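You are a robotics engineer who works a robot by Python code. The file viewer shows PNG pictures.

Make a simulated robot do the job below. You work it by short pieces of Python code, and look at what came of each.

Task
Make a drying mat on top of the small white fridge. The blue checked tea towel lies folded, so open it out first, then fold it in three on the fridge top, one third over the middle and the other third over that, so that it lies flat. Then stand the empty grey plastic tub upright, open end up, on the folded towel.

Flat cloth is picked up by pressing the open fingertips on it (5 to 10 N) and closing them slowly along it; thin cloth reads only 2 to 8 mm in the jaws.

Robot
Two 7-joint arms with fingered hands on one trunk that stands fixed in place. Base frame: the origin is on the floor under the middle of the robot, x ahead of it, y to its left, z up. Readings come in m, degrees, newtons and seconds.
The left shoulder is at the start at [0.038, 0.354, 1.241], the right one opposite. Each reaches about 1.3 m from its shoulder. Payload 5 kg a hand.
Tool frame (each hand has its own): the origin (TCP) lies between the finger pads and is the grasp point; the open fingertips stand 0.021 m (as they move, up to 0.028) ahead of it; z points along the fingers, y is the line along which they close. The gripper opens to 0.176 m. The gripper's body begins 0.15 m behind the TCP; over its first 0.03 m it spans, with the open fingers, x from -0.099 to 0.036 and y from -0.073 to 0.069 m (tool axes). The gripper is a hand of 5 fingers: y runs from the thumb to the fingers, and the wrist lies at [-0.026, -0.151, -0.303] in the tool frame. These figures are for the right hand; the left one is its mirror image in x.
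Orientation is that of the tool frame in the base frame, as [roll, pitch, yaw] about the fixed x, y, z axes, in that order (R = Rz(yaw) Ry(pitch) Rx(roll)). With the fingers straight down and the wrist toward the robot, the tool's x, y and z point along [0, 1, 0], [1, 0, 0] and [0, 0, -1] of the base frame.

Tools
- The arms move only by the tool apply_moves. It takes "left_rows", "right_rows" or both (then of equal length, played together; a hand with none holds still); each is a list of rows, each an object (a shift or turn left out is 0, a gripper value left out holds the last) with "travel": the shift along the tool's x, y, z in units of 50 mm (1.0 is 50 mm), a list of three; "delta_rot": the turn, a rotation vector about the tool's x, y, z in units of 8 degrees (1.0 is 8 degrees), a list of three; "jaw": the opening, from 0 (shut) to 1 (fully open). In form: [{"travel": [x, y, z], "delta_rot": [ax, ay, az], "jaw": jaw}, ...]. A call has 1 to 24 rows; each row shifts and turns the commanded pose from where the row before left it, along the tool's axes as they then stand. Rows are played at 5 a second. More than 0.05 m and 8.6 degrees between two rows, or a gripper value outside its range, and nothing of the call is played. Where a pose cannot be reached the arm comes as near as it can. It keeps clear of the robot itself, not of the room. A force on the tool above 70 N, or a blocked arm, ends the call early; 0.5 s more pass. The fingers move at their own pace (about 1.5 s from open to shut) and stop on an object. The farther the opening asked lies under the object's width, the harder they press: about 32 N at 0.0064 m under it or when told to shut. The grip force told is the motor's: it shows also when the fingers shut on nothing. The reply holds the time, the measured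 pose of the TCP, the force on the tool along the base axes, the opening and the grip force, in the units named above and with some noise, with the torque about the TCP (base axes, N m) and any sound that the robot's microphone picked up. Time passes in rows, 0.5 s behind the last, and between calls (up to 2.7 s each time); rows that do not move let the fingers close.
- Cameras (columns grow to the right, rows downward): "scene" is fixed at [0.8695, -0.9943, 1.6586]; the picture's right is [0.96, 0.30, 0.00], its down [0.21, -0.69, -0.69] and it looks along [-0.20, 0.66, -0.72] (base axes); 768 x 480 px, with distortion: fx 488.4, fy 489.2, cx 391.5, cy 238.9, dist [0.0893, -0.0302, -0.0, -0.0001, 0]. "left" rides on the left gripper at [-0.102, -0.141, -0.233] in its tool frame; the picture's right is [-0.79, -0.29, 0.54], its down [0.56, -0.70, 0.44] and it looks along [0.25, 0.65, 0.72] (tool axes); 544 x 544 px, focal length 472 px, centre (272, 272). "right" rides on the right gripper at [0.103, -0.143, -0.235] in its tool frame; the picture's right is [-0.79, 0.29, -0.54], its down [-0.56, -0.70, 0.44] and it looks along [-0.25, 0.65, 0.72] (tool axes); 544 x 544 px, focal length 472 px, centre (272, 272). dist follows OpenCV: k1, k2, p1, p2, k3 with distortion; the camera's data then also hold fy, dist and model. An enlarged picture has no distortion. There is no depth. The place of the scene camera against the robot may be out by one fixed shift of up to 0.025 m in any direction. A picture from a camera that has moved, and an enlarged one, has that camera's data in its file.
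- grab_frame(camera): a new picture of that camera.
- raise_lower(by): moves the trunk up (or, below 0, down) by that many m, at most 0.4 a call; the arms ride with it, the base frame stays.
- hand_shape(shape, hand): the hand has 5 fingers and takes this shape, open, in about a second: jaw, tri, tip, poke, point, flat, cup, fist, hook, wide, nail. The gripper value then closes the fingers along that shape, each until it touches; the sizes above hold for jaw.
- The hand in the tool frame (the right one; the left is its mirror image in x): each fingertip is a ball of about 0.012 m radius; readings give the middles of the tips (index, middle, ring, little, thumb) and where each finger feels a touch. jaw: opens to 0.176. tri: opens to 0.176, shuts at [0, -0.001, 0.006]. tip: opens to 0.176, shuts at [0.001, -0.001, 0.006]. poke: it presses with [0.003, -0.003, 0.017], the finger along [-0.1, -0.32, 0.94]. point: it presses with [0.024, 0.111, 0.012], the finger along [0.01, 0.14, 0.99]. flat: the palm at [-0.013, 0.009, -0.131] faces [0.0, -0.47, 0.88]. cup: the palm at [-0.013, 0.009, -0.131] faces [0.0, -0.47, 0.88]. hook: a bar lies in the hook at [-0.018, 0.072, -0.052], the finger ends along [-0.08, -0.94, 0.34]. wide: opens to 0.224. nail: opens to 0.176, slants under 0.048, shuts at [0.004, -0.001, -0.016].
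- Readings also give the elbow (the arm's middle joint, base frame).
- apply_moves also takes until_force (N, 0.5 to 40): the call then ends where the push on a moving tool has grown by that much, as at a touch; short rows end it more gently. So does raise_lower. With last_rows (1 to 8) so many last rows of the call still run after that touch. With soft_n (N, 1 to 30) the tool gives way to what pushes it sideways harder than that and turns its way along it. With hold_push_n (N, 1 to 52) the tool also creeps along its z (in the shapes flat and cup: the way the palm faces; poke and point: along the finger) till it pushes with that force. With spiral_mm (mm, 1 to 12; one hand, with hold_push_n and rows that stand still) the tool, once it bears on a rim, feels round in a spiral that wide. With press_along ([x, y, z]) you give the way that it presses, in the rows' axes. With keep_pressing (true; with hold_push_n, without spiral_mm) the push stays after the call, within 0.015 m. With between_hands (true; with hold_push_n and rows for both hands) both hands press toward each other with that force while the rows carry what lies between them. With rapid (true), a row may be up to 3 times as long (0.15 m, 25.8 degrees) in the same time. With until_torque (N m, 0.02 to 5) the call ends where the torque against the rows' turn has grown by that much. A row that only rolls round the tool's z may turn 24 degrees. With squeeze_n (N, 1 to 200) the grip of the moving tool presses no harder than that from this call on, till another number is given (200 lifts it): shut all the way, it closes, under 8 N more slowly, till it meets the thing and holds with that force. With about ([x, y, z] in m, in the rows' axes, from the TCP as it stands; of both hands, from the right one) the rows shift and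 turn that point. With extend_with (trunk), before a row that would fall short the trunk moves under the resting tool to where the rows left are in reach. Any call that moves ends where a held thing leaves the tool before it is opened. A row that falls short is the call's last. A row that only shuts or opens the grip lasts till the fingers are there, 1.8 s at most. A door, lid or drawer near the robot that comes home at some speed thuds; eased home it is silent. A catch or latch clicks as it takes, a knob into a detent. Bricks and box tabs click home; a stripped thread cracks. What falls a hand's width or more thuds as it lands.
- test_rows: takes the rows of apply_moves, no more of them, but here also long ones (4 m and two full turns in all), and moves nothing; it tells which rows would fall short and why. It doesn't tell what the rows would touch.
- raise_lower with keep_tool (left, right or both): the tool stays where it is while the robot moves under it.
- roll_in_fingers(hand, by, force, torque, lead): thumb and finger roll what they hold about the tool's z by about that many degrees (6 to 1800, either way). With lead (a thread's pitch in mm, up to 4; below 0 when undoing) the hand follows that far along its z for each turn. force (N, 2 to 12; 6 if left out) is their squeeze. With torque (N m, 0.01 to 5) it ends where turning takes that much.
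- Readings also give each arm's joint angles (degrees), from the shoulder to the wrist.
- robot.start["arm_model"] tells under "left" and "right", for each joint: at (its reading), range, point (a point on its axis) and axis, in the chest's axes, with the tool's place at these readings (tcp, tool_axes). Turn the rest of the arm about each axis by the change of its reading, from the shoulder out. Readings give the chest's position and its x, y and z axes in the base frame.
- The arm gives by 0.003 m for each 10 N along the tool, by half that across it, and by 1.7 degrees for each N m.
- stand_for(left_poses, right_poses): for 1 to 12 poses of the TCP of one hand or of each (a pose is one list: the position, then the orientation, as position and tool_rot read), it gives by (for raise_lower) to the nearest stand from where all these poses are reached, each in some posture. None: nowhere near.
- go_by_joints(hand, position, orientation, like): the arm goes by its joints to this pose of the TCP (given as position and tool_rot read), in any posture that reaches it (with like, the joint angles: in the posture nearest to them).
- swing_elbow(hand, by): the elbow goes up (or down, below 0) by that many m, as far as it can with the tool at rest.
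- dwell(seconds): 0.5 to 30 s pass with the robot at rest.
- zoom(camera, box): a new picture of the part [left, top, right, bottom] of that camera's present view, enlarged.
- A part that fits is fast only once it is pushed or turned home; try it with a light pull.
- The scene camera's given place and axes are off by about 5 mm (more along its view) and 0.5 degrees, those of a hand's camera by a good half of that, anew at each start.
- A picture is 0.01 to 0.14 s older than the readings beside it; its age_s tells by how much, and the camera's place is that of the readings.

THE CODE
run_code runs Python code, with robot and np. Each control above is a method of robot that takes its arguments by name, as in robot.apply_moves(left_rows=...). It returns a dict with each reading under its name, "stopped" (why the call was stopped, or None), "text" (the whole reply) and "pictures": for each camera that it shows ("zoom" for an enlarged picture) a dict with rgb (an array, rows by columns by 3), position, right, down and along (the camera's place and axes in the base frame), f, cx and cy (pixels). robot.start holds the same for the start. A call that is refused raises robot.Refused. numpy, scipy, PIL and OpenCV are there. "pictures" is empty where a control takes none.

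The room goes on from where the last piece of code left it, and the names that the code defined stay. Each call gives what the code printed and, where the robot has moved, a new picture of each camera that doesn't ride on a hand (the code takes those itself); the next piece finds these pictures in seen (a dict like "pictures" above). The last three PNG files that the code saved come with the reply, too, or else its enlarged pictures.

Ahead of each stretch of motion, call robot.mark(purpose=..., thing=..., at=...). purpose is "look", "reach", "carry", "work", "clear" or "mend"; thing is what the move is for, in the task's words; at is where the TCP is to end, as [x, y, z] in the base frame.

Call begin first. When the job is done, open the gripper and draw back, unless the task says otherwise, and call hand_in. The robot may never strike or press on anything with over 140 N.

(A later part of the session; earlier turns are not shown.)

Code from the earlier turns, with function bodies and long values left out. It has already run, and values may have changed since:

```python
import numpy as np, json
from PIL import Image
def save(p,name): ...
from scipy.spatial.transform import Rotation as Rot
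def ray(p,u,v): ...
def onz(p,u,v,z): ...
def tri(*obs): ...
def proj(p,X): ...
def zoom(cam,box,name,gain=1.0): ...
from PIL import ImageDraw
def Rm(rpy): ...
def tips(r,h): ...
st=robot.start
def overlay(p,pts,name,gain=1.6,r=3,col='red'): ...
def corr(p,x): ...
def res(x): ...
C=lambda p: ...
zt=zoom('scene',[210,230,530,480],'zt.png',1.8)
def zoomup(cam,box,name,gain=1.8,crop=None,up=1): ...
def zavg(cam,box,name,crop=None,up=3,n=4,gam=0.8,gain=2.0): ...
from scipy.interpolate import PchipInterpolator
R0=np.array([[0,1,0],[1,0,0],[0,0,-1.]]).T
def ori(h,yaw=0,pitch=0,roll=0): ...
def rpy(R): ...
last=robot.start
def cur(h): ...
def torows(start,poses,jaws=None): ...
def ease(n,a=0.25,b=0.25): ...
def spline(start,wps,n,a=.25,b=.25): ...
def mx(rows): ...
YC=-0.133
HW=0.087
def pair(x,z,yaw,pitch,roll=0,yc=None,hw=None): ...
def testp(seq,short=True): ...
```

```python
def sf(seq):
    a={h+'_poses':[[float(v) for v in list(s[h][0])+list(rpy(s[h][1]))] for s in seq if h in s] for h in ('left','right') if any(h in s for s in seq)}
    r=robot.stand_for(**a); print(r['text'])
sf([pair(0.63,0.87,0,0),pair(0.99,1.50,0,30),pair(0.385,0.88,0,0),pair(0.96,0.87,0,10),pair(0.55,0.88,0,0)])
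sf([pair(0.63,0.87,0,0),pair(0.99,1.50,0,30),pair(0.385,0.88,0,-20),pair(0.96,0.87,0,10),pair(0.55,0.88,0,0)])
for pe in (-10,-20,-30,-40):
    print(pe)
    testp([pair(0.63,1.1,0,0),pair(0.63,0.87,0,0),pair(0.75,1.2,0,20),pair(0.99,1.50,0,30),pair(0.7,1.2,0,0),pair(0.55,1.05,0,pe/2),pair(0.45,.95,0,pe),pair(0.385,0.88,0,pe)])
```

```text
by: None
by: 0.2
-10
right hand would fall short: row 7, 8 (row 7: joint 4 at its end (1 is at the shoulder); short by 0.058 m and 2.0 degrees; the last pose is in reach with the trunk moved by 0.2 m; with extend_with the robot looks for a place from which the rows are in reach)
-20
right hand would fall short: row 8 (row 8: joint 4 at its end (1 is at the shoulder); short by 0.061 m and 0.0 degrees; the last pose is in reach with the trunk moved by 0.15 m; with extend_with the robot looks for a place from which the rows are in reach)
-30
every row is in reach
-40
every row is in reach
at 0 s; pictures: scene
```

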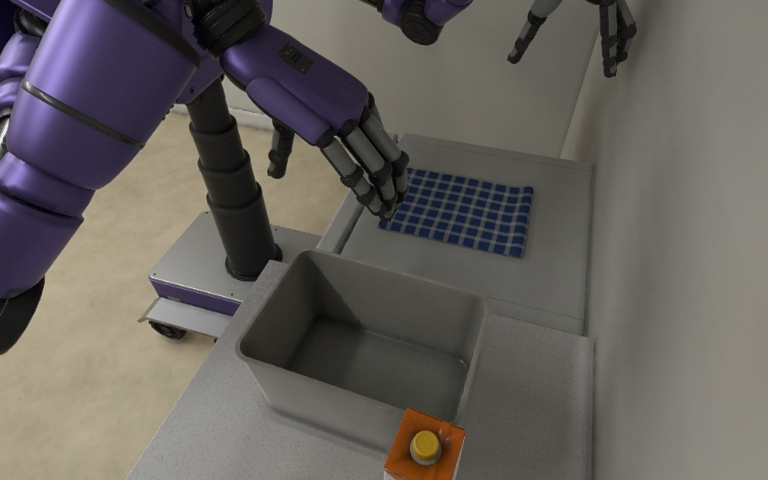

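```python
def show(r,hs=('left','right')):
    print('t',r['clock'],'stopped',r['stopped'])
    for h in hs: print(h,r[h+'_position'],r[h+'_tool_rot'],'F',r[h+'_contact_force'],'w',r[h+'_grip_width'],'gf',r[h+'_gripper_force'],'elb',r[h+'_elbow'])
def go(rows,test=True,**kw):
    global last
    a={h+'_rows':v for h,v in rows.items()}
    if test:
        t=robot.test_rows(**a)['text']
        if not t.startswith('every row'): print(t); raise Exception('short')
    last=robot.apply_moves(**a,**kw); return last
def ramp(a,b,n,n0=0,n1=None):
    n1=n if n1 is None else n1
    return [float(a+(b-a)*np.clip((i+1-n0)/(n1-n0),0,1)) for i in range(n)]
T=pair(0.632,0.915,0,0)
n=13
pL=spline(cur('left'),[([0.72,-0.005,1.03],R0),T['left']],n)
pR=spline(cur('right'),[([0.615,-0.30,1.11],R0),([0.63,-0.232,1.0],R0),T['right']],n)
rows={'left':torows(cur('left'),pL,ramp(1,.25,n,0,10)),'right':torows(cur('right'),pR,ramp(1,.25,n,0,10))}
print(mx(rows['left']),mx(rows['right']))
robot.mark(purpose='reach',thing='near corners of the tea towel top layer',at=[0.632,-0.22,0.875])
r=go(rows);print(r['text'])
hl=robot.grab_frame(camera='left')['pictures']['left'];hr=robot.grab_frame(camera='right')['pictures']['right']
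def sv(p,name,gain=1.7): Image.fromarray(np.clip(p['rgb'].astype(float)*gain,0,255).astype(np.uint8)).save(name)
sv(hl,'hl.png');sv(hr,'hr.png')
```

```text
(np.float64(0.81), np.float64(0.01)) (np.float64(0.83), np.float64(0.0))
clock: 2.8
left_position: [0.6608, -0.031, 0.9586]
left_tool_rot: [179.6, 0.3, 90.4]
left_contact_force: [-0.6, 0.0, -1.0]
left_ft_torque: [-0.01, -0.05, 0.03]
left_grip_width: 0.0397
left_gripper_force: 24.4
left_shape: jaw
left_fingertips: [[-0.0105, 0.0206, 0.0044], [0.0188, 0.0267, 0.0052], [0.0474, 0.035, 0.0], [0.0751, 0.0395, -0.0215], [-0.0025, -0.017, -0.0015]]
left_joint angles: [86.1, 14.9, -79.1, 115.2, 47.6, -104.5, 90.7]
left_elbow: [0.5277, 0.4468, 1.1794]
right_position: [0.6317, -0.2251, 0.9671]
right_tool_rot: [-179.3, 0.3, 90.8]
right_contact_force: [0.5, 0.4, 0.1]
right_ft_torque: [0.03, 0.03, -0.02]
right_grip_width: 0.052
right_gripper_force: 0.0
right_shape: jaw
right_fingertips: [[0.0096, 0.0364, 0.0068], [-0.019, 0.0359, 0.0075], [-0.0481, 0.0376, -0.0004], [-0.0748, 0.0405, -0.0207], [0.0008, -0.0402, 0.0044]]
right_joint angles: [77.7, 46.0, -66.3, 134.4, 52.2, -100.5, 76.2]
right_elbow: [0.3979, -0.6896, 1.1477]
left joints allow a turn about the tool's z of: [240.0, -110.0]
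right joints allow a turn about the tool's z of: [30.0, -240.0]
trunk travel left (down, up): [-0.4, 0.401]
chest position: [0.0357, -0.0, 1.2406]
chest axes: [[0.9964, 0.0004, -0.0849], [-0.0004, 1.0, 0.0001], [0.0849, -0.0001, 0.9964]]
stops so far: 1, the hardest at 119 N
stopped in row 12 (right hand): the force on the tool passed its limit at 119 N (the readings are from after the stop); the commanded pose is now the measured one
at 3 s; hardest force stop 119 N; pictures: scene, hl.png, hr.png
```

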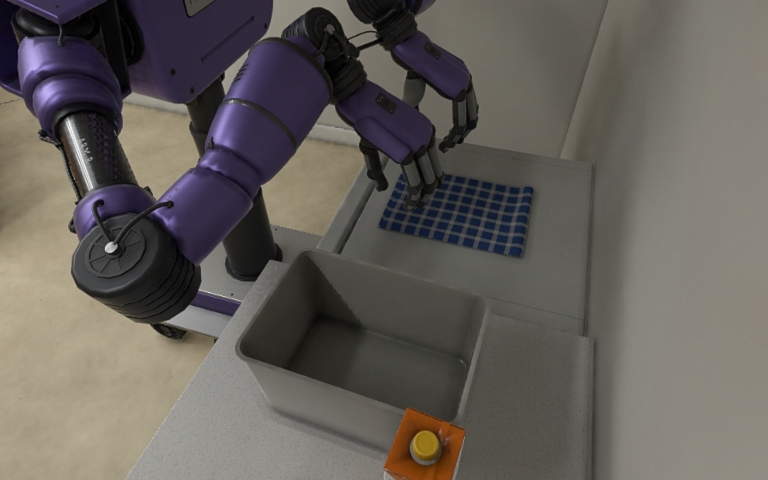

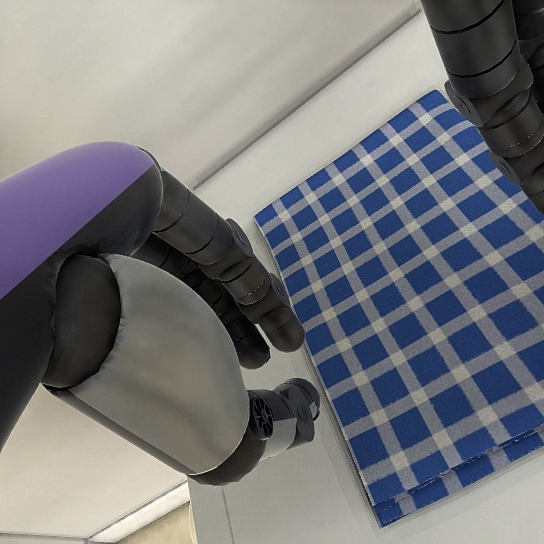

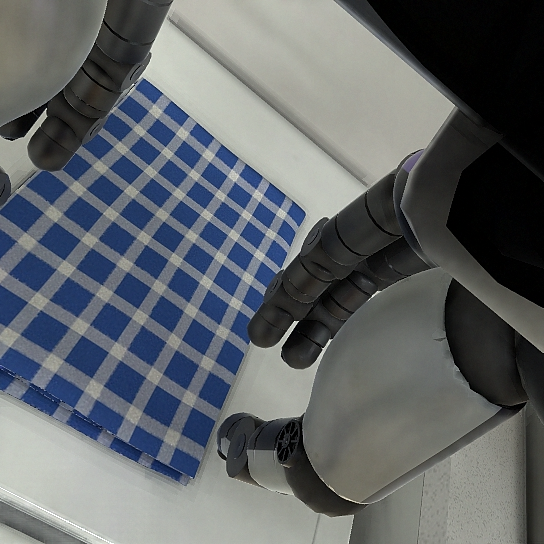

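```python
print(hl['position'],hr['position'])
k1=zoomup('scene',[280,0,500,138],'k1.png',2.5)
overlay(C(k1),[hl['position'],hr['position']],'k1.png',2.8,r=5)
k2=zoomup('scene',[210,230,530,480],'k2.png',1.8)
d=np.abs(k2['rgb'].astype(float)-zt['rgb'].astype(float)).mean(2);print(d.mean())
Image.fromarray(np.clip(d*6,0,255).astype(np.uint8)).save('k3.png')
```

```text
[ 0.5192 -0.1326  1.1907] [ 0.491  -0.1213  1.2042]
7.125377061631944
at 3 s; pictures: k1.png, k2.png, k3.png
```

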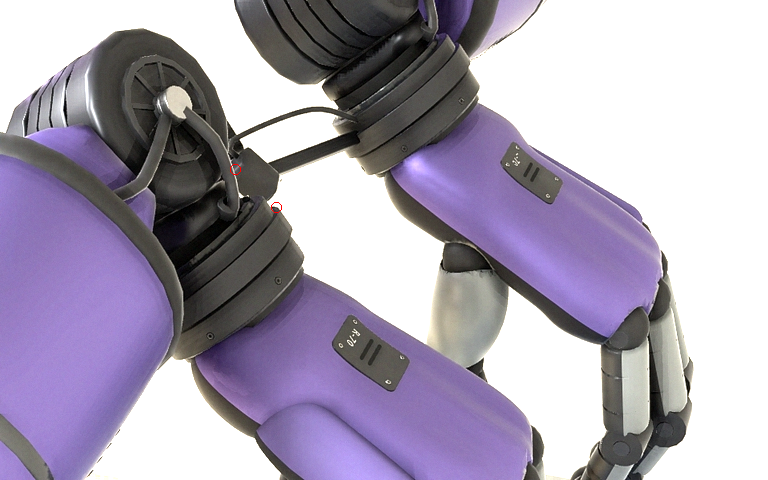

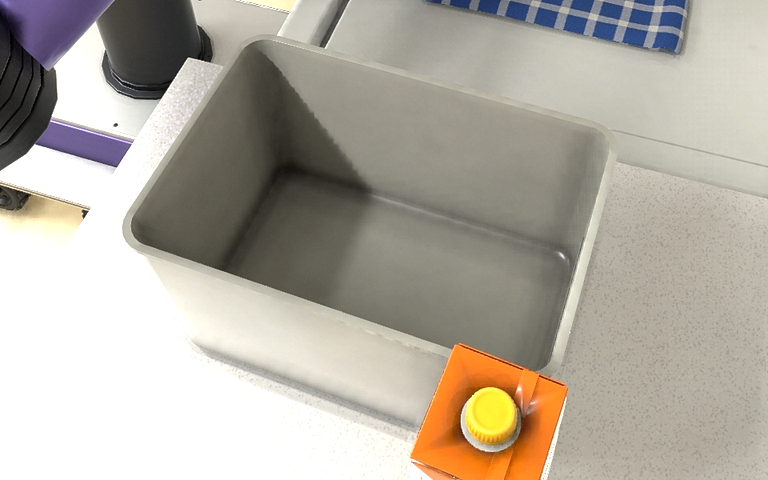

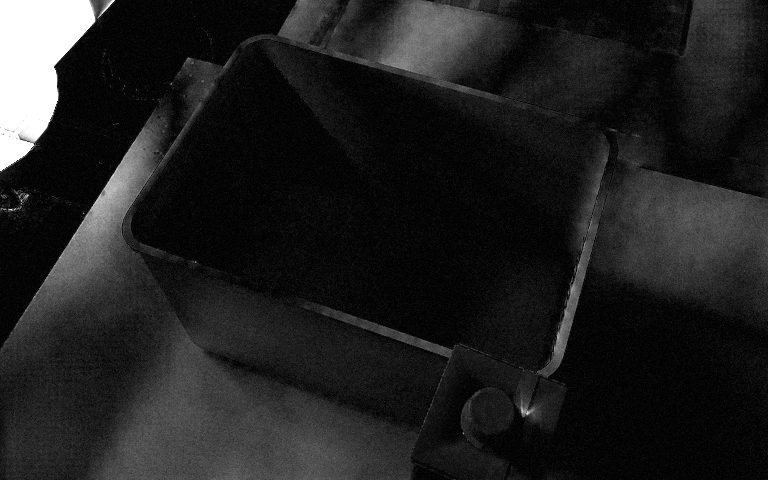

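```python
m1=zoomup('left',[340,350,544,544],'m1.png',1.7)
m2=zoomup('right',[0,320,224,544],'m2.png',1.7)
m3=zoomup('left',[345,465,425,544],'m3.png',1.7)
```

```text
at 3 s; pictures: m1.png, m2.png, m3.png
```

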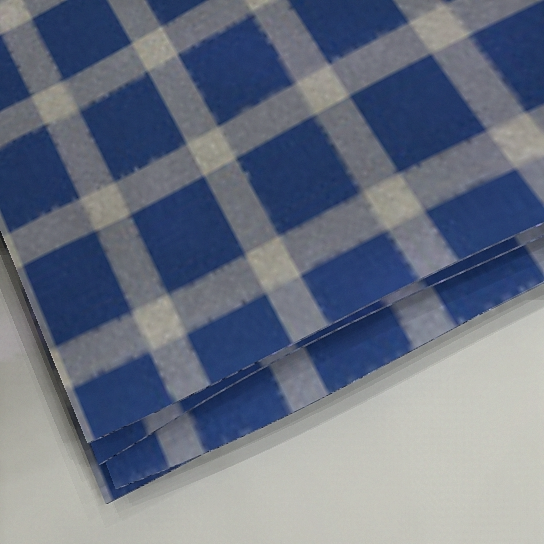

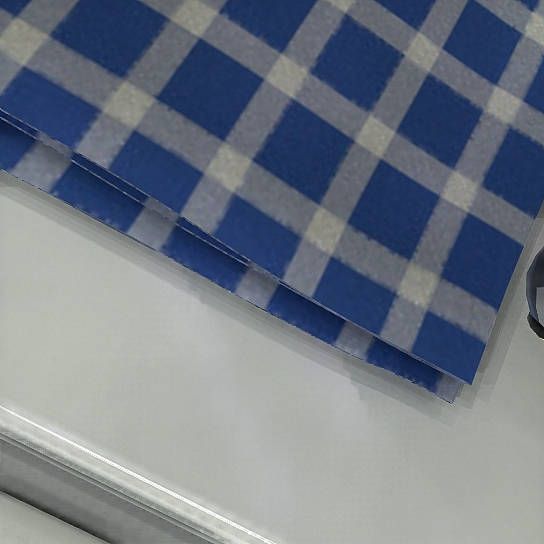

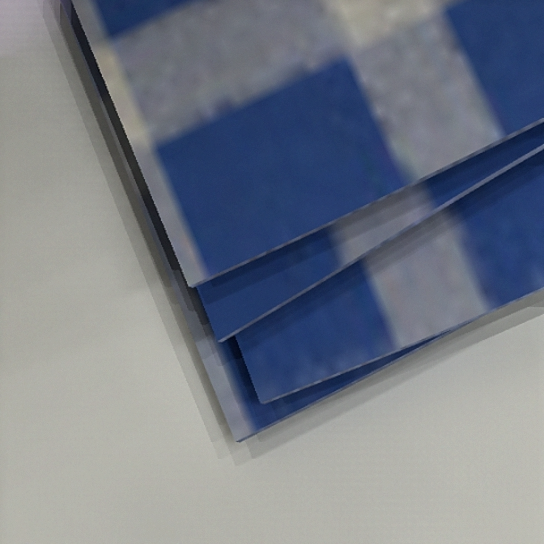

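```python
print('L4',onz(m3,193,286,.859),'L3',onz(m3,218,342,.857),'L2',onz(m3,262,403,.855),'L1',onz(m3,238,441,.853))
print('near right top',onz(m2,472,384,.859),'bottom',onz(m2,453,402,.853))
# crossings in both hand cameras
def mark_pts(p,pts): return [np.round(proj(p,X)) for X in pts]
A=onz(m1,522,146,.859);B=onz(m1,390,205,.859);print(A,B,mark_pts(m2,[A,B]))
print(tri((m1,522,146),(m2,128,105)),tri((m1,390,205),(m2,17,38)))
print('far left',onz(hl,254,216,.86),onz(hr,143,78,.86),'far right',onz(hl,436,90,.86),onz(hr,306,213,.86))
print('fridge',onz(hl,190,192,.851),onz(hl,421,12,.851),onz(hr,166,18,.851))
def P(x,y,z,h,yaw=0,pitch=0,roll=0): return (np.array([x,y,z],float),ori(h,yaw,pitch,roll))
def PP(l,r): return {'left':P(*l[:3],'left',*l[3:]),'right':P(*r[:3],'right',*r[3:])}
for y0,y1 in ((120,-20),(110,-20),(135,-20),(120,-40)):
  print(y0,y1)
  testp([PP((.68,.15,1.0,20),(.64,-.2,.97,60)),PP((.62,.25,1.0,40),(.635,-.07,.94,y0)),PP((.62,.25,1.0,40),(.635,-.07,.87,y0)),
       PP((.62,-.045,.87,40),(.72,-.24,1.02,70)),PP((.7,.03,1.2,20,10),(.7,-.33,1.2,10,10)),PP((.98,.075,1.5,10,30),(.98,-.34,1.5,0,30)),
       PP((.7,.075,1.2,10,0),(.7,-.34,1.2,0,0)),PP((.385,.075,.88,10,-30),(.385,-.34,.88,0,-30)),PP((.56,.075,1.05,10,-15),(.56,-.34,1.05,0,-15)),PP((.75,.075,.88,10,0),(.75,-.34,.88,y1,0))])
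```

```text
L4 [ 0.5971 -0.0206  0.859 ] L3 [ 0.5921 -0.0202  0.857 ] L2 [ 0.5862 -0.0213  0.855 ] L1 [ 0.5845 -0.0169  0.853 ]
near right top [ 0.5909 -0.2496  0.859 ] bottom [ 0.5855 -0.2484  0.853 ]
[ 0.6124 -0.1469  0.859 ] [ 0.6143 -0.1142  0.859 ] [array([212., 149.]), array([115.,  85.])]
(array([ 0.5542, -0.1299,  1.0423]), [0.0111, 0.0111]) (array([ 0.5487, -0.116 ,  1.0614]), [0.012, 0.012])
far left [ 0.9078 -0.0192  0.86  ] [ 0.913  -0.0235  0.86  ] far right [ 0.8982 -0.24    0.86  ] [ 0.9042 -0.2506  0.86  ]
fridge [1.0351 0.0548 0.851 ] [ 1.0321 -0.2941  0.851 ] [1.0412 0.0121 0.851 ]
120 -20
every row is in reach
110 -20
every row is in reach
135 -20
every row is in reach
120 -40
every row is in reach
at 3 s; pictures: scene
```

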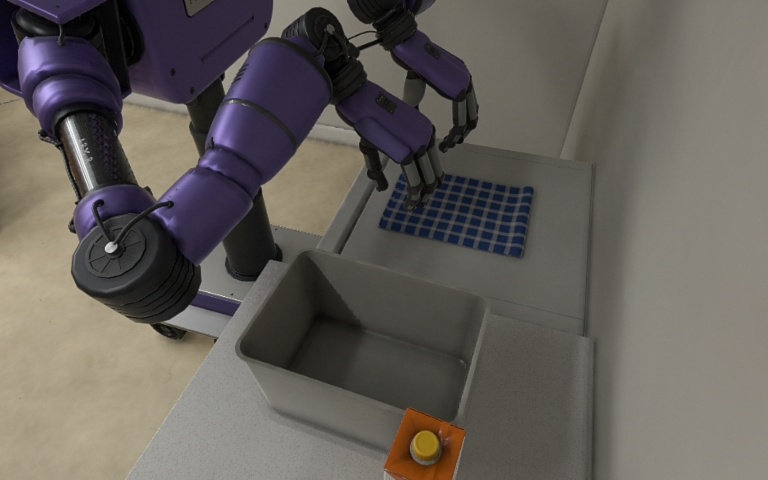

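```python
AM=robot.start['arm_model']
def fk(h,q,r=None,dz=0):
    r=last if r is None else r
    m=AM[h];Rr=np.eye(3);t=np.zeros(3);pts=[];axs=[]
    for i in range(7):
        p=Rr@np.array(m['point'][i])+t;a=Rr@np.array(m['axis'][i]);a/=np.linalg.norm(a)
        pts.append(p);axs.append(a)
        Q=Rot.from_rotvec(a*np.radians(q[i]-m['at'][i])).as_matrix()
        Rr=Q@Rr;t=Q@(t-p)+p
    Cx=np.array(r['chest axes']).T;c=np.array(r['chest position'])+[0,0,dz]
    T=Cx@Rr@np.array(m['tool_axes']).T
    return Cx@(Rr@np.array(m['tcp'])+t)+c,Rot.from_matrix(T).as_matrix(),np.array(pts)@Cx.T+c,np.array(axs)@Cx.T
def ik(h,q,pose,r=None,dz=0):
    q=np.array(q,float);rg=np.array(AM[h]['range'])
    for it in range(60):
        p,R,pts,ax=fk(h,q,r,dz)
        e=np.r_[pose[0]-p,Rot.from_matrix(pose[1]@R.T).as_rotvec()]
        if np.linalg.norm(e)<2e-4: break
        if np.linalg.norm(e)>.04: e*=.04/np.linalg.norm(e)
        J=np.array([np.r_[np.cross(a,p-o),a] for o,a in zip(pts,ax)]).T
        for k in range(3):
            dq=np.degrees(J.T@np.linalg.solve(J@J.T+1e-5*np.eye(6),e))
            bad=((q+dq)<rg[:,0]+1)|((q+dq)>rg[:,1]-1)
            if not bad.any(): break
            J[:,bad]=0
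        q=np.clip(q+dq,rg[:,0]+1,rg[:,1]-1)
    return q,np.linalg.norm(e)
for h,pp in(('left',pL),('right',pR)):
    q=st[h+'_joint angles']
    for po in pp[:10]+[cur(h)]: q,e=ik(h,q,po)
    print(h,np.round(q,1),last[h+'_joint angles'],fk(h,q)[2][3],last[h+'_elbow'],fk(h,last[h+'_joint angles'])[0])
def hand_spheres(h,pose,open_=0.04):
    s=1 if h=='right' else -1
    L=[((.108,-.156,-.249),.036),((.07,-.135,-.24),.02),((.035,-.115,-.23),.02),((-.026,-.151,-.303),.07),((-.026,-.105,-.23),.055),
       ((-.03,-.05,-.17),.06),((0,.0,-.135),.045),((-.06,.0,-.135),.045),((0,.04,-.085),.035),((-.06,.04,-.085),.035),((0,-.06,-.09),.04),
       ((0,open_,-.01),.025),((-.05,open_,-.02),.035),((0,-open_,-.01),.02)]
    return np.array([pose[0]+pose[1]@(np.array(c)*[s,1,1]) for c,r in L]),np.array([r for c,r in L])
def gap(pl_,pr_):
    a,ra=hand_spheres('left',pl_);b,rb=hand_spheres('right',pr_)
    return (np.linalg.norm(a[:,None]-b[None],axis=2)-ra[:,None]-rb[None]).min()
BOX={'tub':([.55,-.75,.9],[.87,-.53,1.08]),'counter':([.425,-1.5,0],[1.05,-.45,.912]),'wall':([1.045,-2,0],[2,2,3]),'carton':([.78,-.86,.9],[.88,-.76,1.17])}
def boxd(p,b): return np.linalg.norm(np.maximum(0,np.maximum(np.array(b[0])-p,p-np.array(b[1]))))
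def armclear(h,q,dz=0):
    p,R,pts,ax=fk(h,q,None,dz);c,r=hand_spheres(h,(p,R));S=list(zip(c,r))
    for t in np.linspace(0,1,6): S+=[(pts[3]*(1-t)+pts[5]*t,.08-.02*t),(pts[1]*(1-t)+pts[3]*t,.07)]
    return {k:round(min(boxd(c,b)-r for c,r in S),3) for k,b in BOX.items()}
def simarm(h,poses,dz=0,q=None):
    q=last[h+'_joint angles'] if q is None else q;out={}
    for po in poses:
        q,e=ik(h,q,po,None,dz)
        for k,v in armclear(h,q,dz).items(): out[k]=min(out.get(k,9),float(v))
    print(h,'q',np.round(q),'err',round(e,4),'elbow',fk(h,q,None,dz)[2][3],out);return q
print(gap(cur('left'),cur('right')))
for dz in (0,.1,.2):
    q=simarm('right',spline(cur('right'),[P(.64,-.2,.97,'right',60),P(.635,-.07,.94,'right',120),P(.635,-.07,.87,'right',120)],20),dz)
    q=simarm('right',spline(P(.635,-.07,.87,'right',120),[P(.72,-.24,1.02,'right',70),P(.7,-.33,1.2,'right',10,10),P(.98,-.34,1.5,'right',0,30),P(.7,-.34,1.2,'right',0,0),P(.385,-.34,.88,'right',0,-30),P(.56,-.34,1.05,'right',0,-15),P(.75,-.34,.88,'right',-20),P(.97,-.34,.87,'right',0,10)],60),dz,q)
```

```text
left [  71.1   10.5  -64.8  113.1   34.1 -113.3   76.3] [86.1, 14.9, -79.1, 115.2, 47.6, -104.5, 90.7] [0.5012 0.4127 1.0605] [0.5277, 0.4468, 1.1794] [ 0.6466 -0.0313  0.9673]
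right [  65.5   40.8  -53.3  131.9   46.7 -106.8   67.5] [77.7, 46.0, -66.3, 134.4, 52.2, -100.5, 76.2] [ 0.3971 -0.658   1.0692] [0.3979, -0.6896, 1.1477] [ 0.6165 -0.225   0.9763]
-0.038296097731372
right q [ 73.  28. -67.  92. 103. -83. -59.] err 0.0001 elbow [ 0.4689 -0.5569  1.0862] {'tub': -0.016, 'counter': 0.094, 'wall': 0.242, 'carton': 0.278}
right q [  95.   42. -103.   89.   48.  -50.   67.] err 0.0 elbow [ 0.4302 -0.6648  1.2407] {'tub': -0.023, 'counter': 0.014, 'wall': 0.004, 'carton': 0.233}
right q [ 71.  28. -76.  89. 103. -75. -66.] err 0.0001 elbow [ 0.4603 -0.5607  1.1685] {'tub': 0.03, 'counter': 0.157, 'wall': 0.242, 'carton': 0.285}
right q [ 74.  41. -82.  85.  36. -53.  60.] err 0.0 elbow [ 0.4145 -0.6557  1.2071] {'tub': 0.029, 'counter': 0.014, 'wall': 0.004, 'carton': 0.242}
right q [ 70.  27. -85.  84. 104. -67. -73.] err 0.0001 elbow [ 0.4582 -0.5506  1.2523] {'tub': 0.093, 'counter': 0.157, 'wall': 0.242, 'carton': 0.304}
right q [ 72.  38. -89.  79.  30. -45.  67.] err 0.0 elbow [ 0.4203 -0.6356  1.2817] {'tub': 0.062, 'counter': 0.014, 'wall': 0.004, 'carton': 0.253}
at 3 s; pictures: none, as the robot has not moved
```

```python
l0=cur('left');r0=cur('right')
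pL=[(l0[0]+[.012,.002,0],l0[1]),(l0[0]+[.028,.012,0],ori('left',1)),(l0[0]+[.038,.035,0],ori('left',4))]
pR=[(r0[0]+[-.002,0,0],ori('right',2)),(r0[0]+[-.004,0,0],ori('right',8)),(r0[0]+[-.004,.002,0],ori('right',16))]
pL+=spline(pL[-1],[P(.68,.09,.958,'left',22),P(.61,.18,.955,'left',45)],8,0,.35)
pR+=spline(pR[-1],[P(.63,-.15,.96,'right',70)],8,0,.3)
print([round(gap(a,b),3) for a,b in zip(pL,pR)])
rows={'left':torows(l0,pL,[.3]*11),'right':torows(r0,pR,[.3]*11)}
print(mx(rows['left']),mx(rows['right']));simarm('right',pR)
robot.mark(purpose='mend',thing='part the two hand cameras and turn toward the tea towel corner',at=[.63,-.15,.96])
r=go(rows);show(r);print(r['left_fingertips'],r['right_fingertips'])
if r['stopped'] is None:
    robot.mark(purpose='reach',thing='top corner of the tea towel',at=[.63,-.15,.96])
    last=robot.raise_lower(by=0.2,keep_tool='both');show(last);print(last['chest position'],last['chest axes'],last['right_joint angles'],last['left_joint angles'])
```

```text
[np.float64(-0.023), np.float64(0.003), np.float64(0.04), np.float64(0.084), np.float64(0.137), np.float64(0.179), np.float64(0.184), np.float64(0.189), np.float64(0.192), np.float64(0.194), np.float64(0.194)]
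(np.float64(0.63), np.float64(0.78)) (np.float64(0.22), np.float64(1.0))
right q [ 75.  46. -64. 117.  86. -69.  -4.] err 0.0 elbow [ 0.3921 -0.6925  1.1376] {'tub': 0.058, 'counter': 0.148, 'wall': 0.309, 'carton': 0.299}
t 6.2 stopped None
left [0.6099, 0.1793, 0.9585] [-179.8, -0.3, 45.0] F [0.1, 0.3, 0.4] w 0.0512 gf 0.1 elb [0.3559, 0.7346, 1.1859]
right [0.6281, -0.1497, 0.9615] [-179.7, 0.2, 159.5] F [0.2, 0.3, 0.0] w 0.052 gf 0.0 elb [0.3897, -0.6967, 1.1428]
[[-0.0101, 0.0391, 0.0068], [0.0193, 0.0396, 0.0065], [0.0489, 0.0392, -0.0001], [0.0757, 0.0428, -0.0209], [0.0003, -0.0416, 0.0053]] [[0.0106, 0.0379, 0.0064], [-0.019, 0.0394, 0.0066], [-0.0477, 0.0404, 0.0], [-0.0743, 0.0442, -0.0215], [-0.0001, -0.041, 0.0054]]
t 9.9 stopped None
left [0.61, 0.1793, 0.9583] [-179.8, -0.3, 45.0] F [0.3, -0.3, -0.3] w 0.0512 gf 0.0 elb [0.3235, 0.7285, 1.2979]
right [0.6288, -0.1502, 0.9622] [-179.8, 0.2, 159.6] F [-0.4, -0.9, 0.4] w 0.052 gf 0.1 elb [0.3429, -0.6973, 1.2622]
[0.0228, -0.0012, 1.4406] [[0.9997, 0.0002, -0.0237], [-0.0002, 1.0, 0.0], [0.0237, 0.0, 0.9997]] [60.1, 47.1, -72.8, 113.9, 72.9, -55.9, -7.8] [64.7, 52.4, -82.7, 124.5, 49.6, -55.3, 32.8]
at 10 s; pictures: scene
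```

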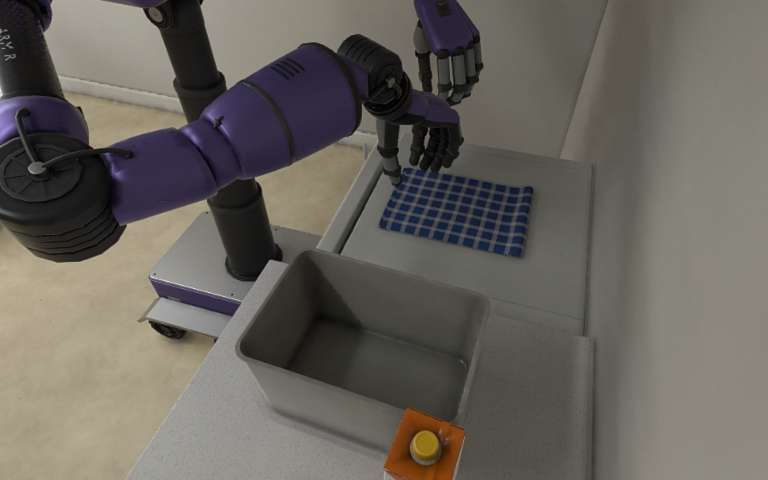

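```python
n1=zoomup('left',[272,272,544,544],'n1.png',1.7)
print(proj(n1,[.596,-.02,.859]))
r0=cur('right')
pR=spline(r0,[P(.635,-.085,.92,'right',115),P(.6365,-.072,.888,'right',125)],9)
print(min(gap(cur('left'),b) for b in pR));simarm('right',pR)
rows={'right':torows(r0,pR)};print(mx(rows['right']))
robot.mark(purpose='reach',thing='top corner of the tea towel',at=[.6365,-.072,.877])
r=go(rows);show(r,['right'])
if r['stopped'] is None:
    r=go({'right':[{'travel':[0,0,.05]}]*9},until_force=3);print(r['text'])
n2=zoomup('left',[272,272,544,544],'n2.png',1.7)
n3=zoomup('right',[160,270,400,510],'n3.png',1.7)
```

```text
[ 328.3218 -171.0485]
0.09775292932601273
right q [ 63.  24. -76.  80. 101. -77. -77.] err 0.0 elbow [ 0.4438 -0.5296  1.2286] {'tub': 0.088, 'counter': 0.233, 'wall': 0.231, 'carton': 0.317}
(np.float64(0.41), np.float64(1.02))
t 12.0 stopped None
right [0.6382, -0.0725, 0.889] [179.9, 0.1, -144.8] F [-0.3, 0.9, -0.3] w 0.052 gf 0.1 elb [0.4374, -0.5361, 1.2303]
clock: 14.0
left_position: [0.61, 0.1794, 0.9587]
left_tool_rot: [-179.9, -0.3, 44.9]
left_contact_force: [0.5, 0.1, 0.8]
left_ft_torque: [0.01, 0.02, -0.03]
left_grip_width: 0.0512
left_gripper_force: 0.0
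left_shape: jaw
left_fingertips: [[-0.0101, 0.0391, 0.0068], [0.0193, 0.0396, 0.0065], [0.0489, 0.0392, -0.0001], [0.0757, 0.0428, -0.0209], [0.0003, -0.0416, 0.0053]]
left_joint angles: [64.5, 52.4, -82.8, 124.4, 49.4, -55.2, 32.8]
left_elbow: [0.322, 0.7281, 1.298]
right_position: [0.6358, -0.0708, 0.8763]
right_tool_rot: [179.9, 0.2, -145.1]
right_contact_force: [0.7, -0.8, 1.3]
right_ft_torque: [0.06, 0.01, 0.0]
right_grip_width: 0.0511
right_gripper_force: 0.1
right_shape: jaw
right_fingertips: [[0.0101, 0.0396, 0.0062], [-0.019, 0.0394, 0.0066], [-0.0477, 0.0404, 0.0], [-0.0743, 0.0442, -0.0215], [-0.0004, -0.0402, 0.0065]]
right_joint angles: [61.8, 25.6, -76.3, 82.9, 99.6, -75.5, -75.9]
right_elbow: [0.4366, -0.5387, 1.2268]
right joints allow a turn about the tool's z of: [160.0, -120.0]
trunk travel left (down, up): [-0.6, 0.201]
chest position: [0.0224, 0.0002, 1.443]
chest axes: [[0.9997, 0.0001, -0.0233], [-0.0001, 1.0, 0.0], [0.0233, 0.0, 0.9997]]
stops so far: 1, the hardest at 119 N
stopped in row 7 (right hand): the force on the tool changed by as much as was asked; the commanded pose now lies on the row's line, as far along as the tool got
at 14 s; pictures: scene, n1.png, n2.png, n3.png
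```

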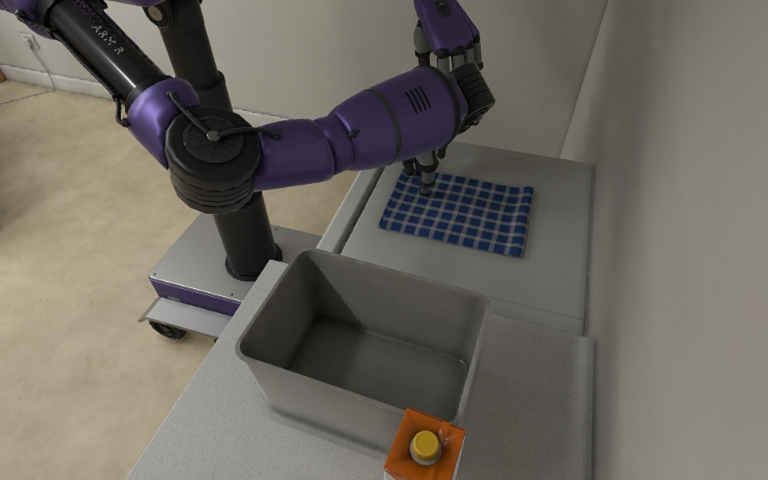

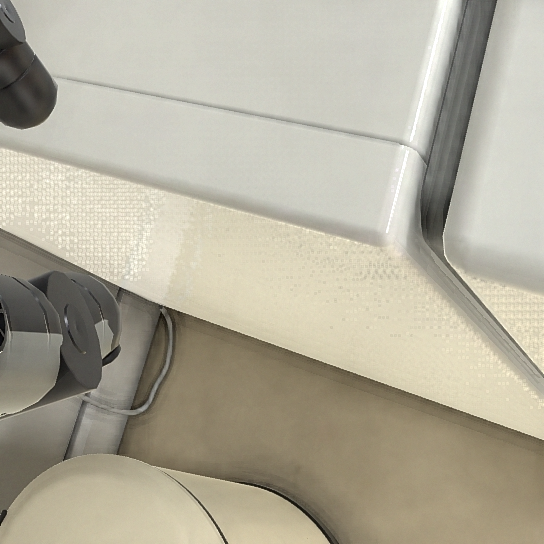

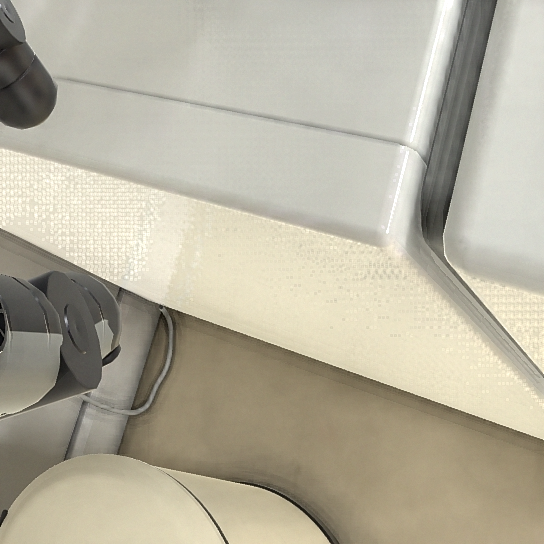

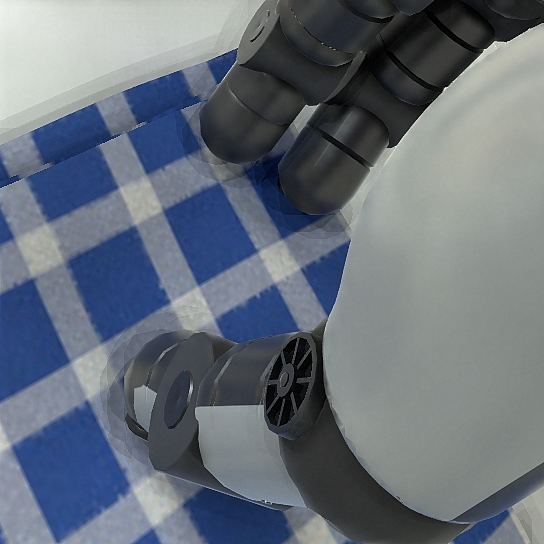

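```python
def zat(cam,X,half,name,gain=1.7):
    p=robot.grab_frame(camera=cam)['pictures'][cam]
    u,v=proj(C(p) if cam=='scene' else p,X);H,W=p['rgb'].shape[:2];hx=half*W/H
    u=np.clip(u,hx,W-hx);v=np.clip(v,half,H-half)
    z=zoomup(cam,[int(u-hx),int(v-half),int(u+hx),int(v+half)],name,gain)
    return C(z) if cam=='scene' else z
n4=zat('left',[.62,-.05,.865],80,'n4.png')
n5=zat('scene',[.62,-.05,.865],40,'n5.png',2.2)
print([k for k in last.keys()])
```

```text
['stopped', 'text', 'clock', 'left_position', 'left_tool_rot', 'left_contact_force', 'left_ft_torque', 'left_grip_width', 'left_gripper_force', 'left_shape', 'left_fingertips', 'left_joint angles', 'left_elbow', 'right_position', 'right_tool_rot', 'right_contact_force', 'right_ft_torque', 'right_grip_width', 'right_gripper_force', 'right_shape', 'right_fingertips', 'right_joint angles', 'right_elbow', "right joints allow a turn about the tool's z of", 'trunk travel left (down, up)', 'chest position', 'chest axes', 'stops so far', 'stopped in row 7 (right hand)', 'pictures']
at 14 s; pictures: n4.png, n5.png
```

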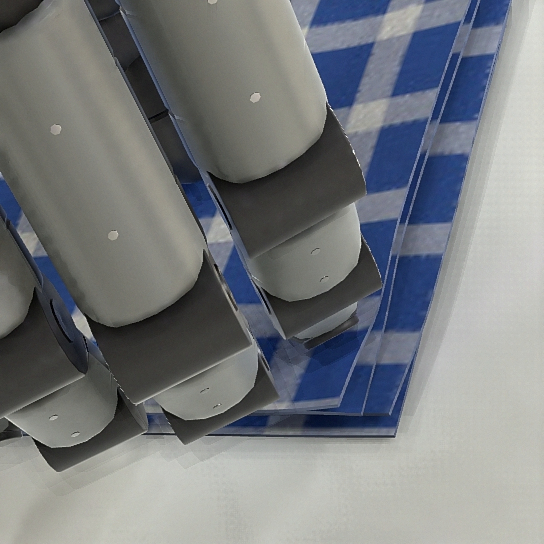

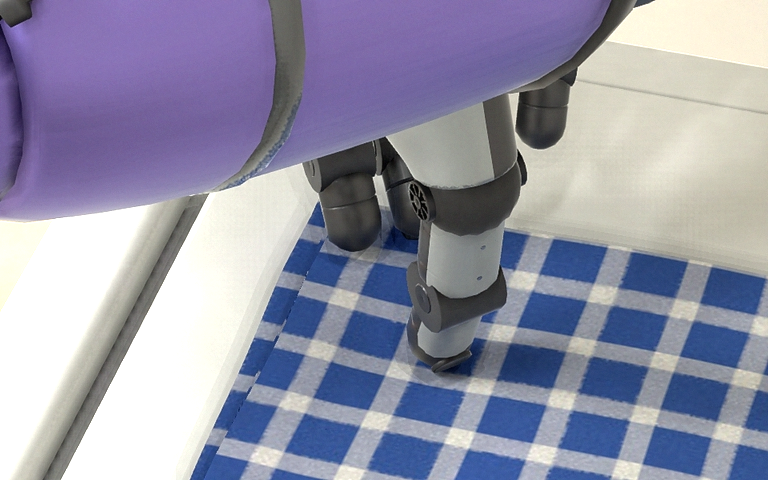

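```python
robot.mark(purpose='work',thing='pinch the top corner of the tea towel',at=[.651,-.092,.875])
rows=[{'travel':[0,0,0]}]*3+[{'travel':[0,-.053,0],'jaw':j} for j in ramp(.3,.15,5)]
r=go({'right':rows},hold_push_n=5);show(r,['right']);print(r['right_fingertips']);print([l for l in r['text'].split('\n')[20:]])
n4=zat('left',[.62,-.05,.865],80,'n4.png')
n5=zat('scene',[.62,-.05,.865],40,'n5.png',2.2)
n3=zoomup('right',[160,270,400,510],'n3.png',1.7)
```

```text
t 16.2 stopped None
right [0.6439, -0.0829, 0.8714] [179.8, 0.2, -145.1] F [-1.4, 0.5, 2.3] w 0.0266 gf 16.7 elb [0.4333, -0.5414, 1.2261]
[[0.0096, 0.0169, 0.0039], [-0.0187, 0.023, 0.0055], [-0.0481, 0.0234, -0.0002], [-0.0751, 0.0275, -0.0207], [0.0019, -0.005, -0.001]]
['right_elbow: [0.4333, -0.5414, 1.2261]', "right joints allow a turn about the tool's z of: [160.0, -110.0]", 'trunk travel left (down, up): [-0.6, 0.201]', 'chest position: [0.0225, 0.0001, 1.443]', 'chest axes: [[0.9997, 0.0001, -0.0234], [-0.0001, 1.0, 0.0], [0.0234, 0.0, 0.9997]]', 'stops so far: 1, the hardest at 119 N']
at 17 s; pictures: scene, n4.png, n5.png, n3.png
```

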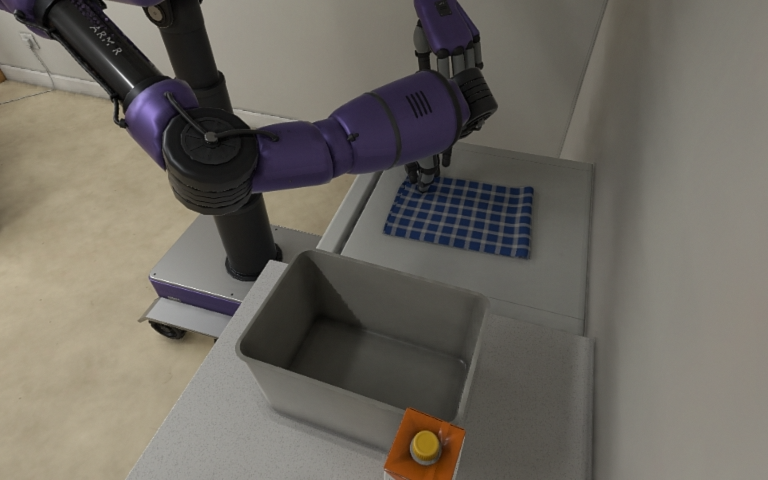

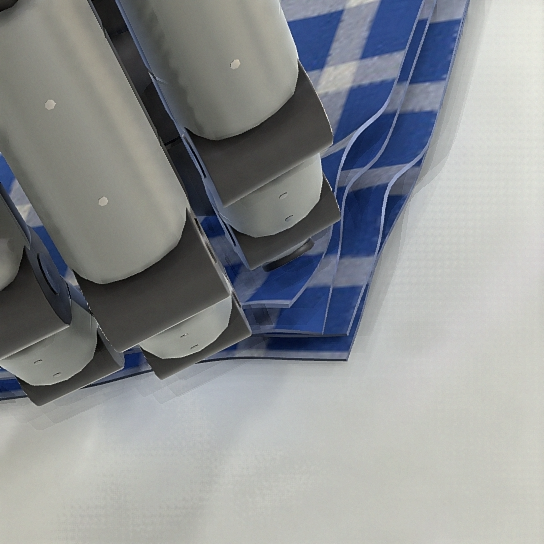

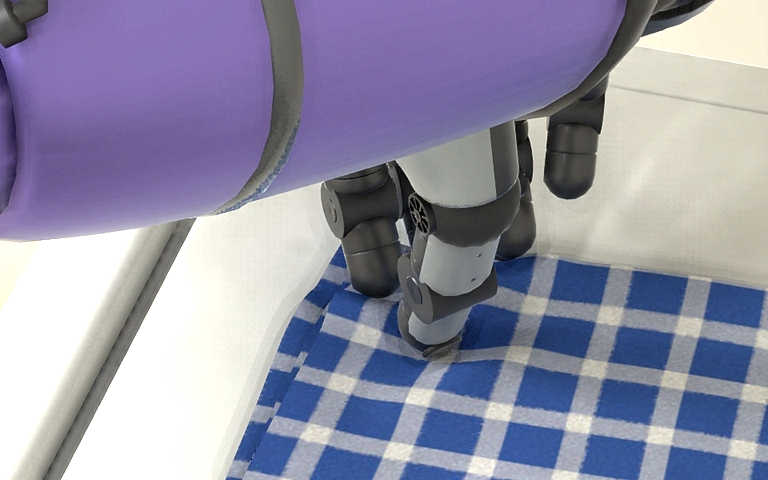

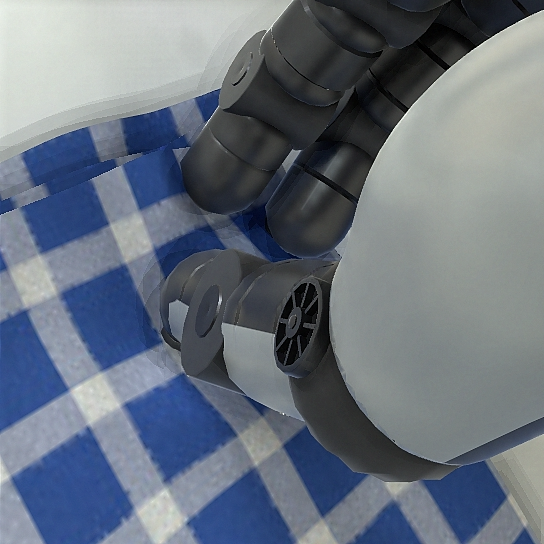

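```python
def oriL(h,yaw,lp=0,lr=0):
    # yaw, then a lean about the hand's own axes: lp>0 lowers the thumb
    return ori(h,yaw)@Rot.from_euler('x',-lp,degrees=True).as_matrix()@Rot.from_euler('y',lr,degrees=True).as_matrix()
Q=oriL('right',125,3);print('thumb z',(Q@[0,-.04,0])[2],'finger z',(Q@[0,.04,0])[2])
l0=cur('left');r0=cur('right')
pL=spline(l0,[P(.465,.165,.90,'left',55)],7)
pR=spline(r0,[(r0[0]+[0,0,.012],r0[1]),(np.array([.652,-.095,.892]),Q)],7)
print(min(gap(a,b) for a,b in zip(pL,pR)))
rows={'left':torows(l0,pL),'right':torows(r0,pR,[.22,.3,.33,.33,.33,.33,.33])}
print(mx(rows['left']),mx(rows['right']))
robot.mark(purpose='mend',thing='hold the lower layers of the tea towel so only the top one is pinched',at=[.465,.165,.90])
r=go(rows);show(r)
last=robot.hand_shape(shape='flat',hand='left');show(last);print(last['left_fingertips'],last['right_fingertips'])
pl1=robot.grab_frame(camera='left')['pictures']['left'];sv(pl1,'hl.png')
n5=zat('scene',[.62,-.05,.865],40,'n5.png',2.2)
n3=zoomup('right',[160,230,400,470],'n3.png',1.7)
```

```text
thumb z -0.002093438249717754 finger z 0.002093438249717754
0.11095648699115734
(np.float64(0.59), np.float64(0.23)) (np.float64(0.12), np.float64(0.14))
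t 19.1 stopped None
left [0.4648, 0.165, 0.901] [180.0, -0.2, 35.1] F [-0.7, 0.8, -1.0] w 0.0512 gf 0.1 elb [0.2745, 0.7475, 1.2669]
right [0.652, -0.0934, 0.891] [177.1, 0.0, -144.8] F [-0.1, -0.1, -0.1] w 0.0567 gf 0.0 elb [0.4325, -0.5467, 1.2268]
t 20.0 stopped None
left [0.4647, 0.1636, 0.9015] [179.7, 0.0, 35.2] F [0.2, -0.8, 0.2] w 0.168 gf 0.1 elb [0.2725, 0.7483, 1.2638]
right [0.6523, -0.0939, 0.8911] [177.1, 0.0, -144.7] F [-0.6, 1.0, -0.3] w 0.0567 gf 0.0 elb [0.4325, -0.5467, 1.2268]
[[-0.0202, 0.1655, -0.0391], [0.0189, 0.1738, -0.0226], [0.0561, 0.1679, -0.0381], [0.0936, 0.1247, -0.0561], [-0.0774, 0.0949, -0.0801]] [[0.0112, 0.0412, 0.0082], [-0.021, 0.0423, 0.007], [-0.0475, 0.0419, 0.0001], [-0.075, 0.0461, -0.0207], [0.0001, -0.0426, 0.0044]]
at 20 s; pictures: scene, hl.png, n5.png, n3.png
```

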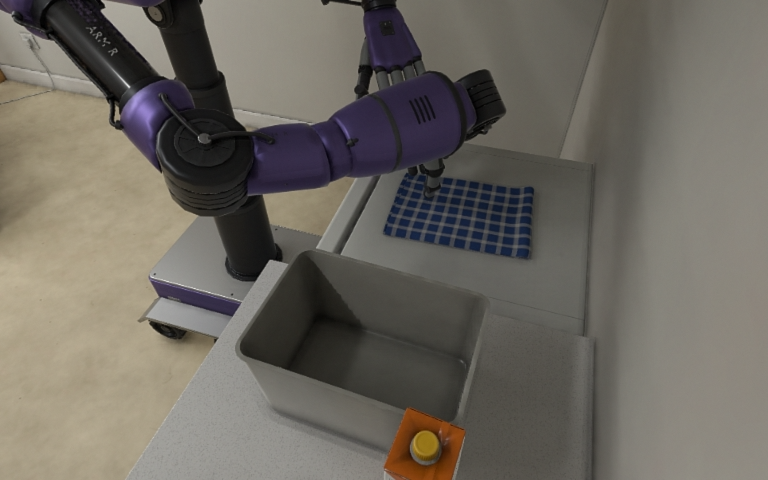

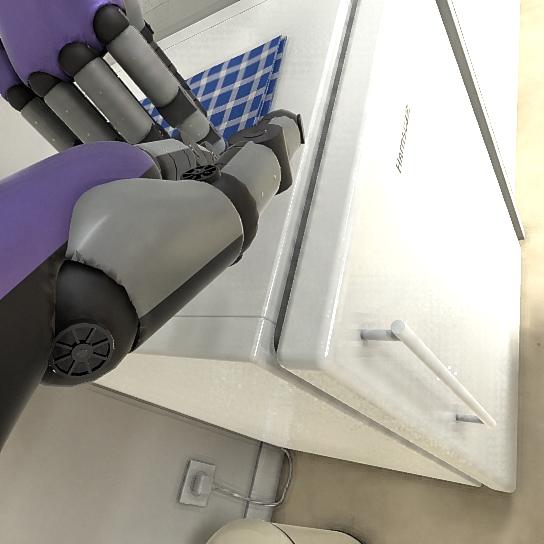

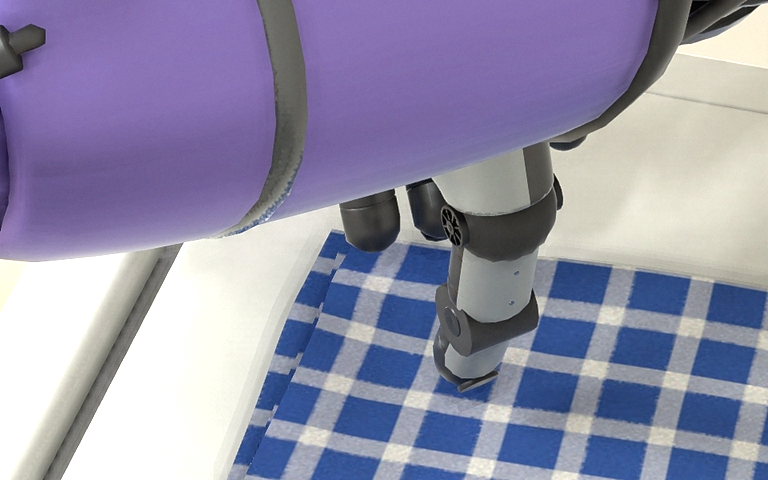

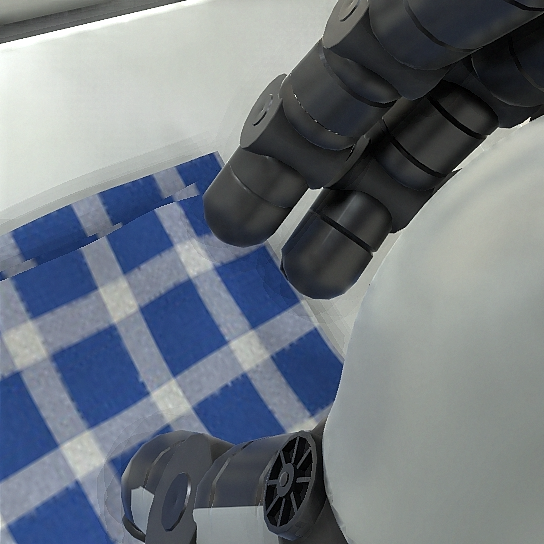

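```python
n6=zoomup('right',[220,280,280,340],'n6.png',1.7)
print('L1 corner',onz(n3,218,152,.853),onz(n5,332,230,.853))
print('L4 near edge',onz(n3,108,236,.858),onz(n3,175,202,.858),onz(n3,197,195,.858),'L3',onz(n3,196,183,.856))
print('L4 left edge',onz(n3,270,250,.858),onz(n3,340,360,.858))
print('scene L4',onz(n5,337,268,.858),onz(n5,318,318,.858),onz(n5,540,257,.858))
print(tips(last,'right'),tips(last,'left'))
print('handle',onz(pl1,362,335,.76),onz(pl1,398,328,.78),'door',onz(pl1,327,365,.845),onz(pl1,280,360,.85))
n7=zoomup('left',[170,80,300,210],'n7.png',1.5)
```

```text
L1 corner [ 0.5981 -0.0309  0.853 ] [ 0.5907 -0.0331  0.853 ]
L4 near edge [ 0.6109 -0.0914  0.858 ] [ 0.6093 -0.0625  0.858 ] [ 0.61  -0.053  0.858] L3 [ 0.6058 -0.0491  0.856 ]
L4 left edge [ 0.6365 -0.0371  0.858 ] [ 0.6785 -0.0344  0.858 ]
scene L4 [ 0.6016 -0.0632  0.858 ] [ 0.6031 -0.0968  0.858 ] [ 0.6822 -0.0316  0.858 ]
[[ 0.6191 -0.0665  0.885 ]
 [ 0.6448 -0.047   0.8862]
 [ 0.6669 -0.0323  0.8931]
 [ 0.6875 -0.0138  0.9141]
 [ 0.6767 -0.1285  0.8846]] [[0.5435 0.0169 0.9415]
 [0.5803 0.0326 0.925 ]
 [0.6072 0.0589 0.9405]
 [0.6129 0.1159 0.9583]
 [0.4559 0.0418 0.9821]]
handle [0.4868 0.0868 0.76  ] [0.4459 0.087  0.78  ] door [0.4678 0.1406 0.845 ] [0.505  0.1407 0.85  ]
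at 20 s; pictures: n6.png, n7.png
```

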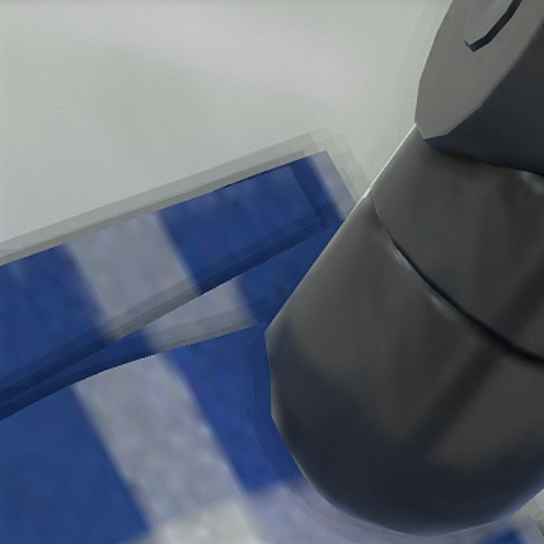

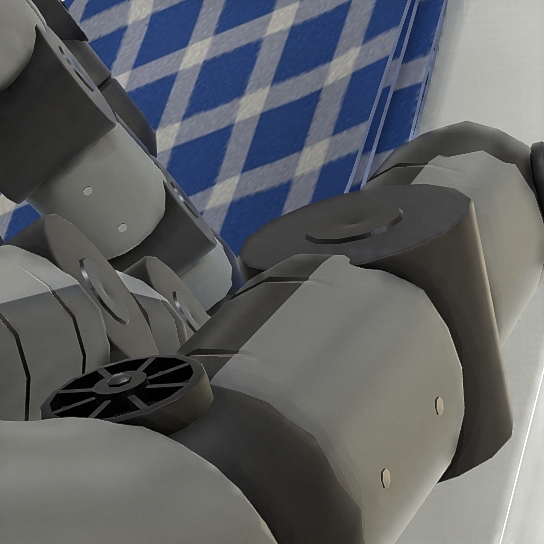

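```python
def circ(p,pts,name,gain=1.7,rad=.012):
    im=Image.fromarray(np.clip(p['rgb'].astype(float)*gain,0,255).astype(np.uint8));d=ImageDraw.Draw(im)
    for X in pts:
        u,v=proj(p,X); r=p['f']*rad/((X-p['position'])@p['along']); d.ellipse([u-r,v-r,u+r,v+r],outline='red')
    im.save(name)
circ(n3,tips(last,'right')[[0,1,4]],'a.png');circ(n5,tips(last,'right')[[0,1,4]],'b.png',2.2)
print([proj(n3,X) for X in tips(last,'right')[[0,1,4]]],[proj(n5,X) for X in tips(last,'right')[[0,1,4]]])
```

```text
[array([227.1661, 197.5602]), array([314.6433, 249.556 ]), array([168.376 , 476.4486])] [array([376.1168, 229.5607]), array([448.0841, 210.075 ]), array([473.8594, 350.3497])]
at 20 s; pictures: a.png, b.png
```

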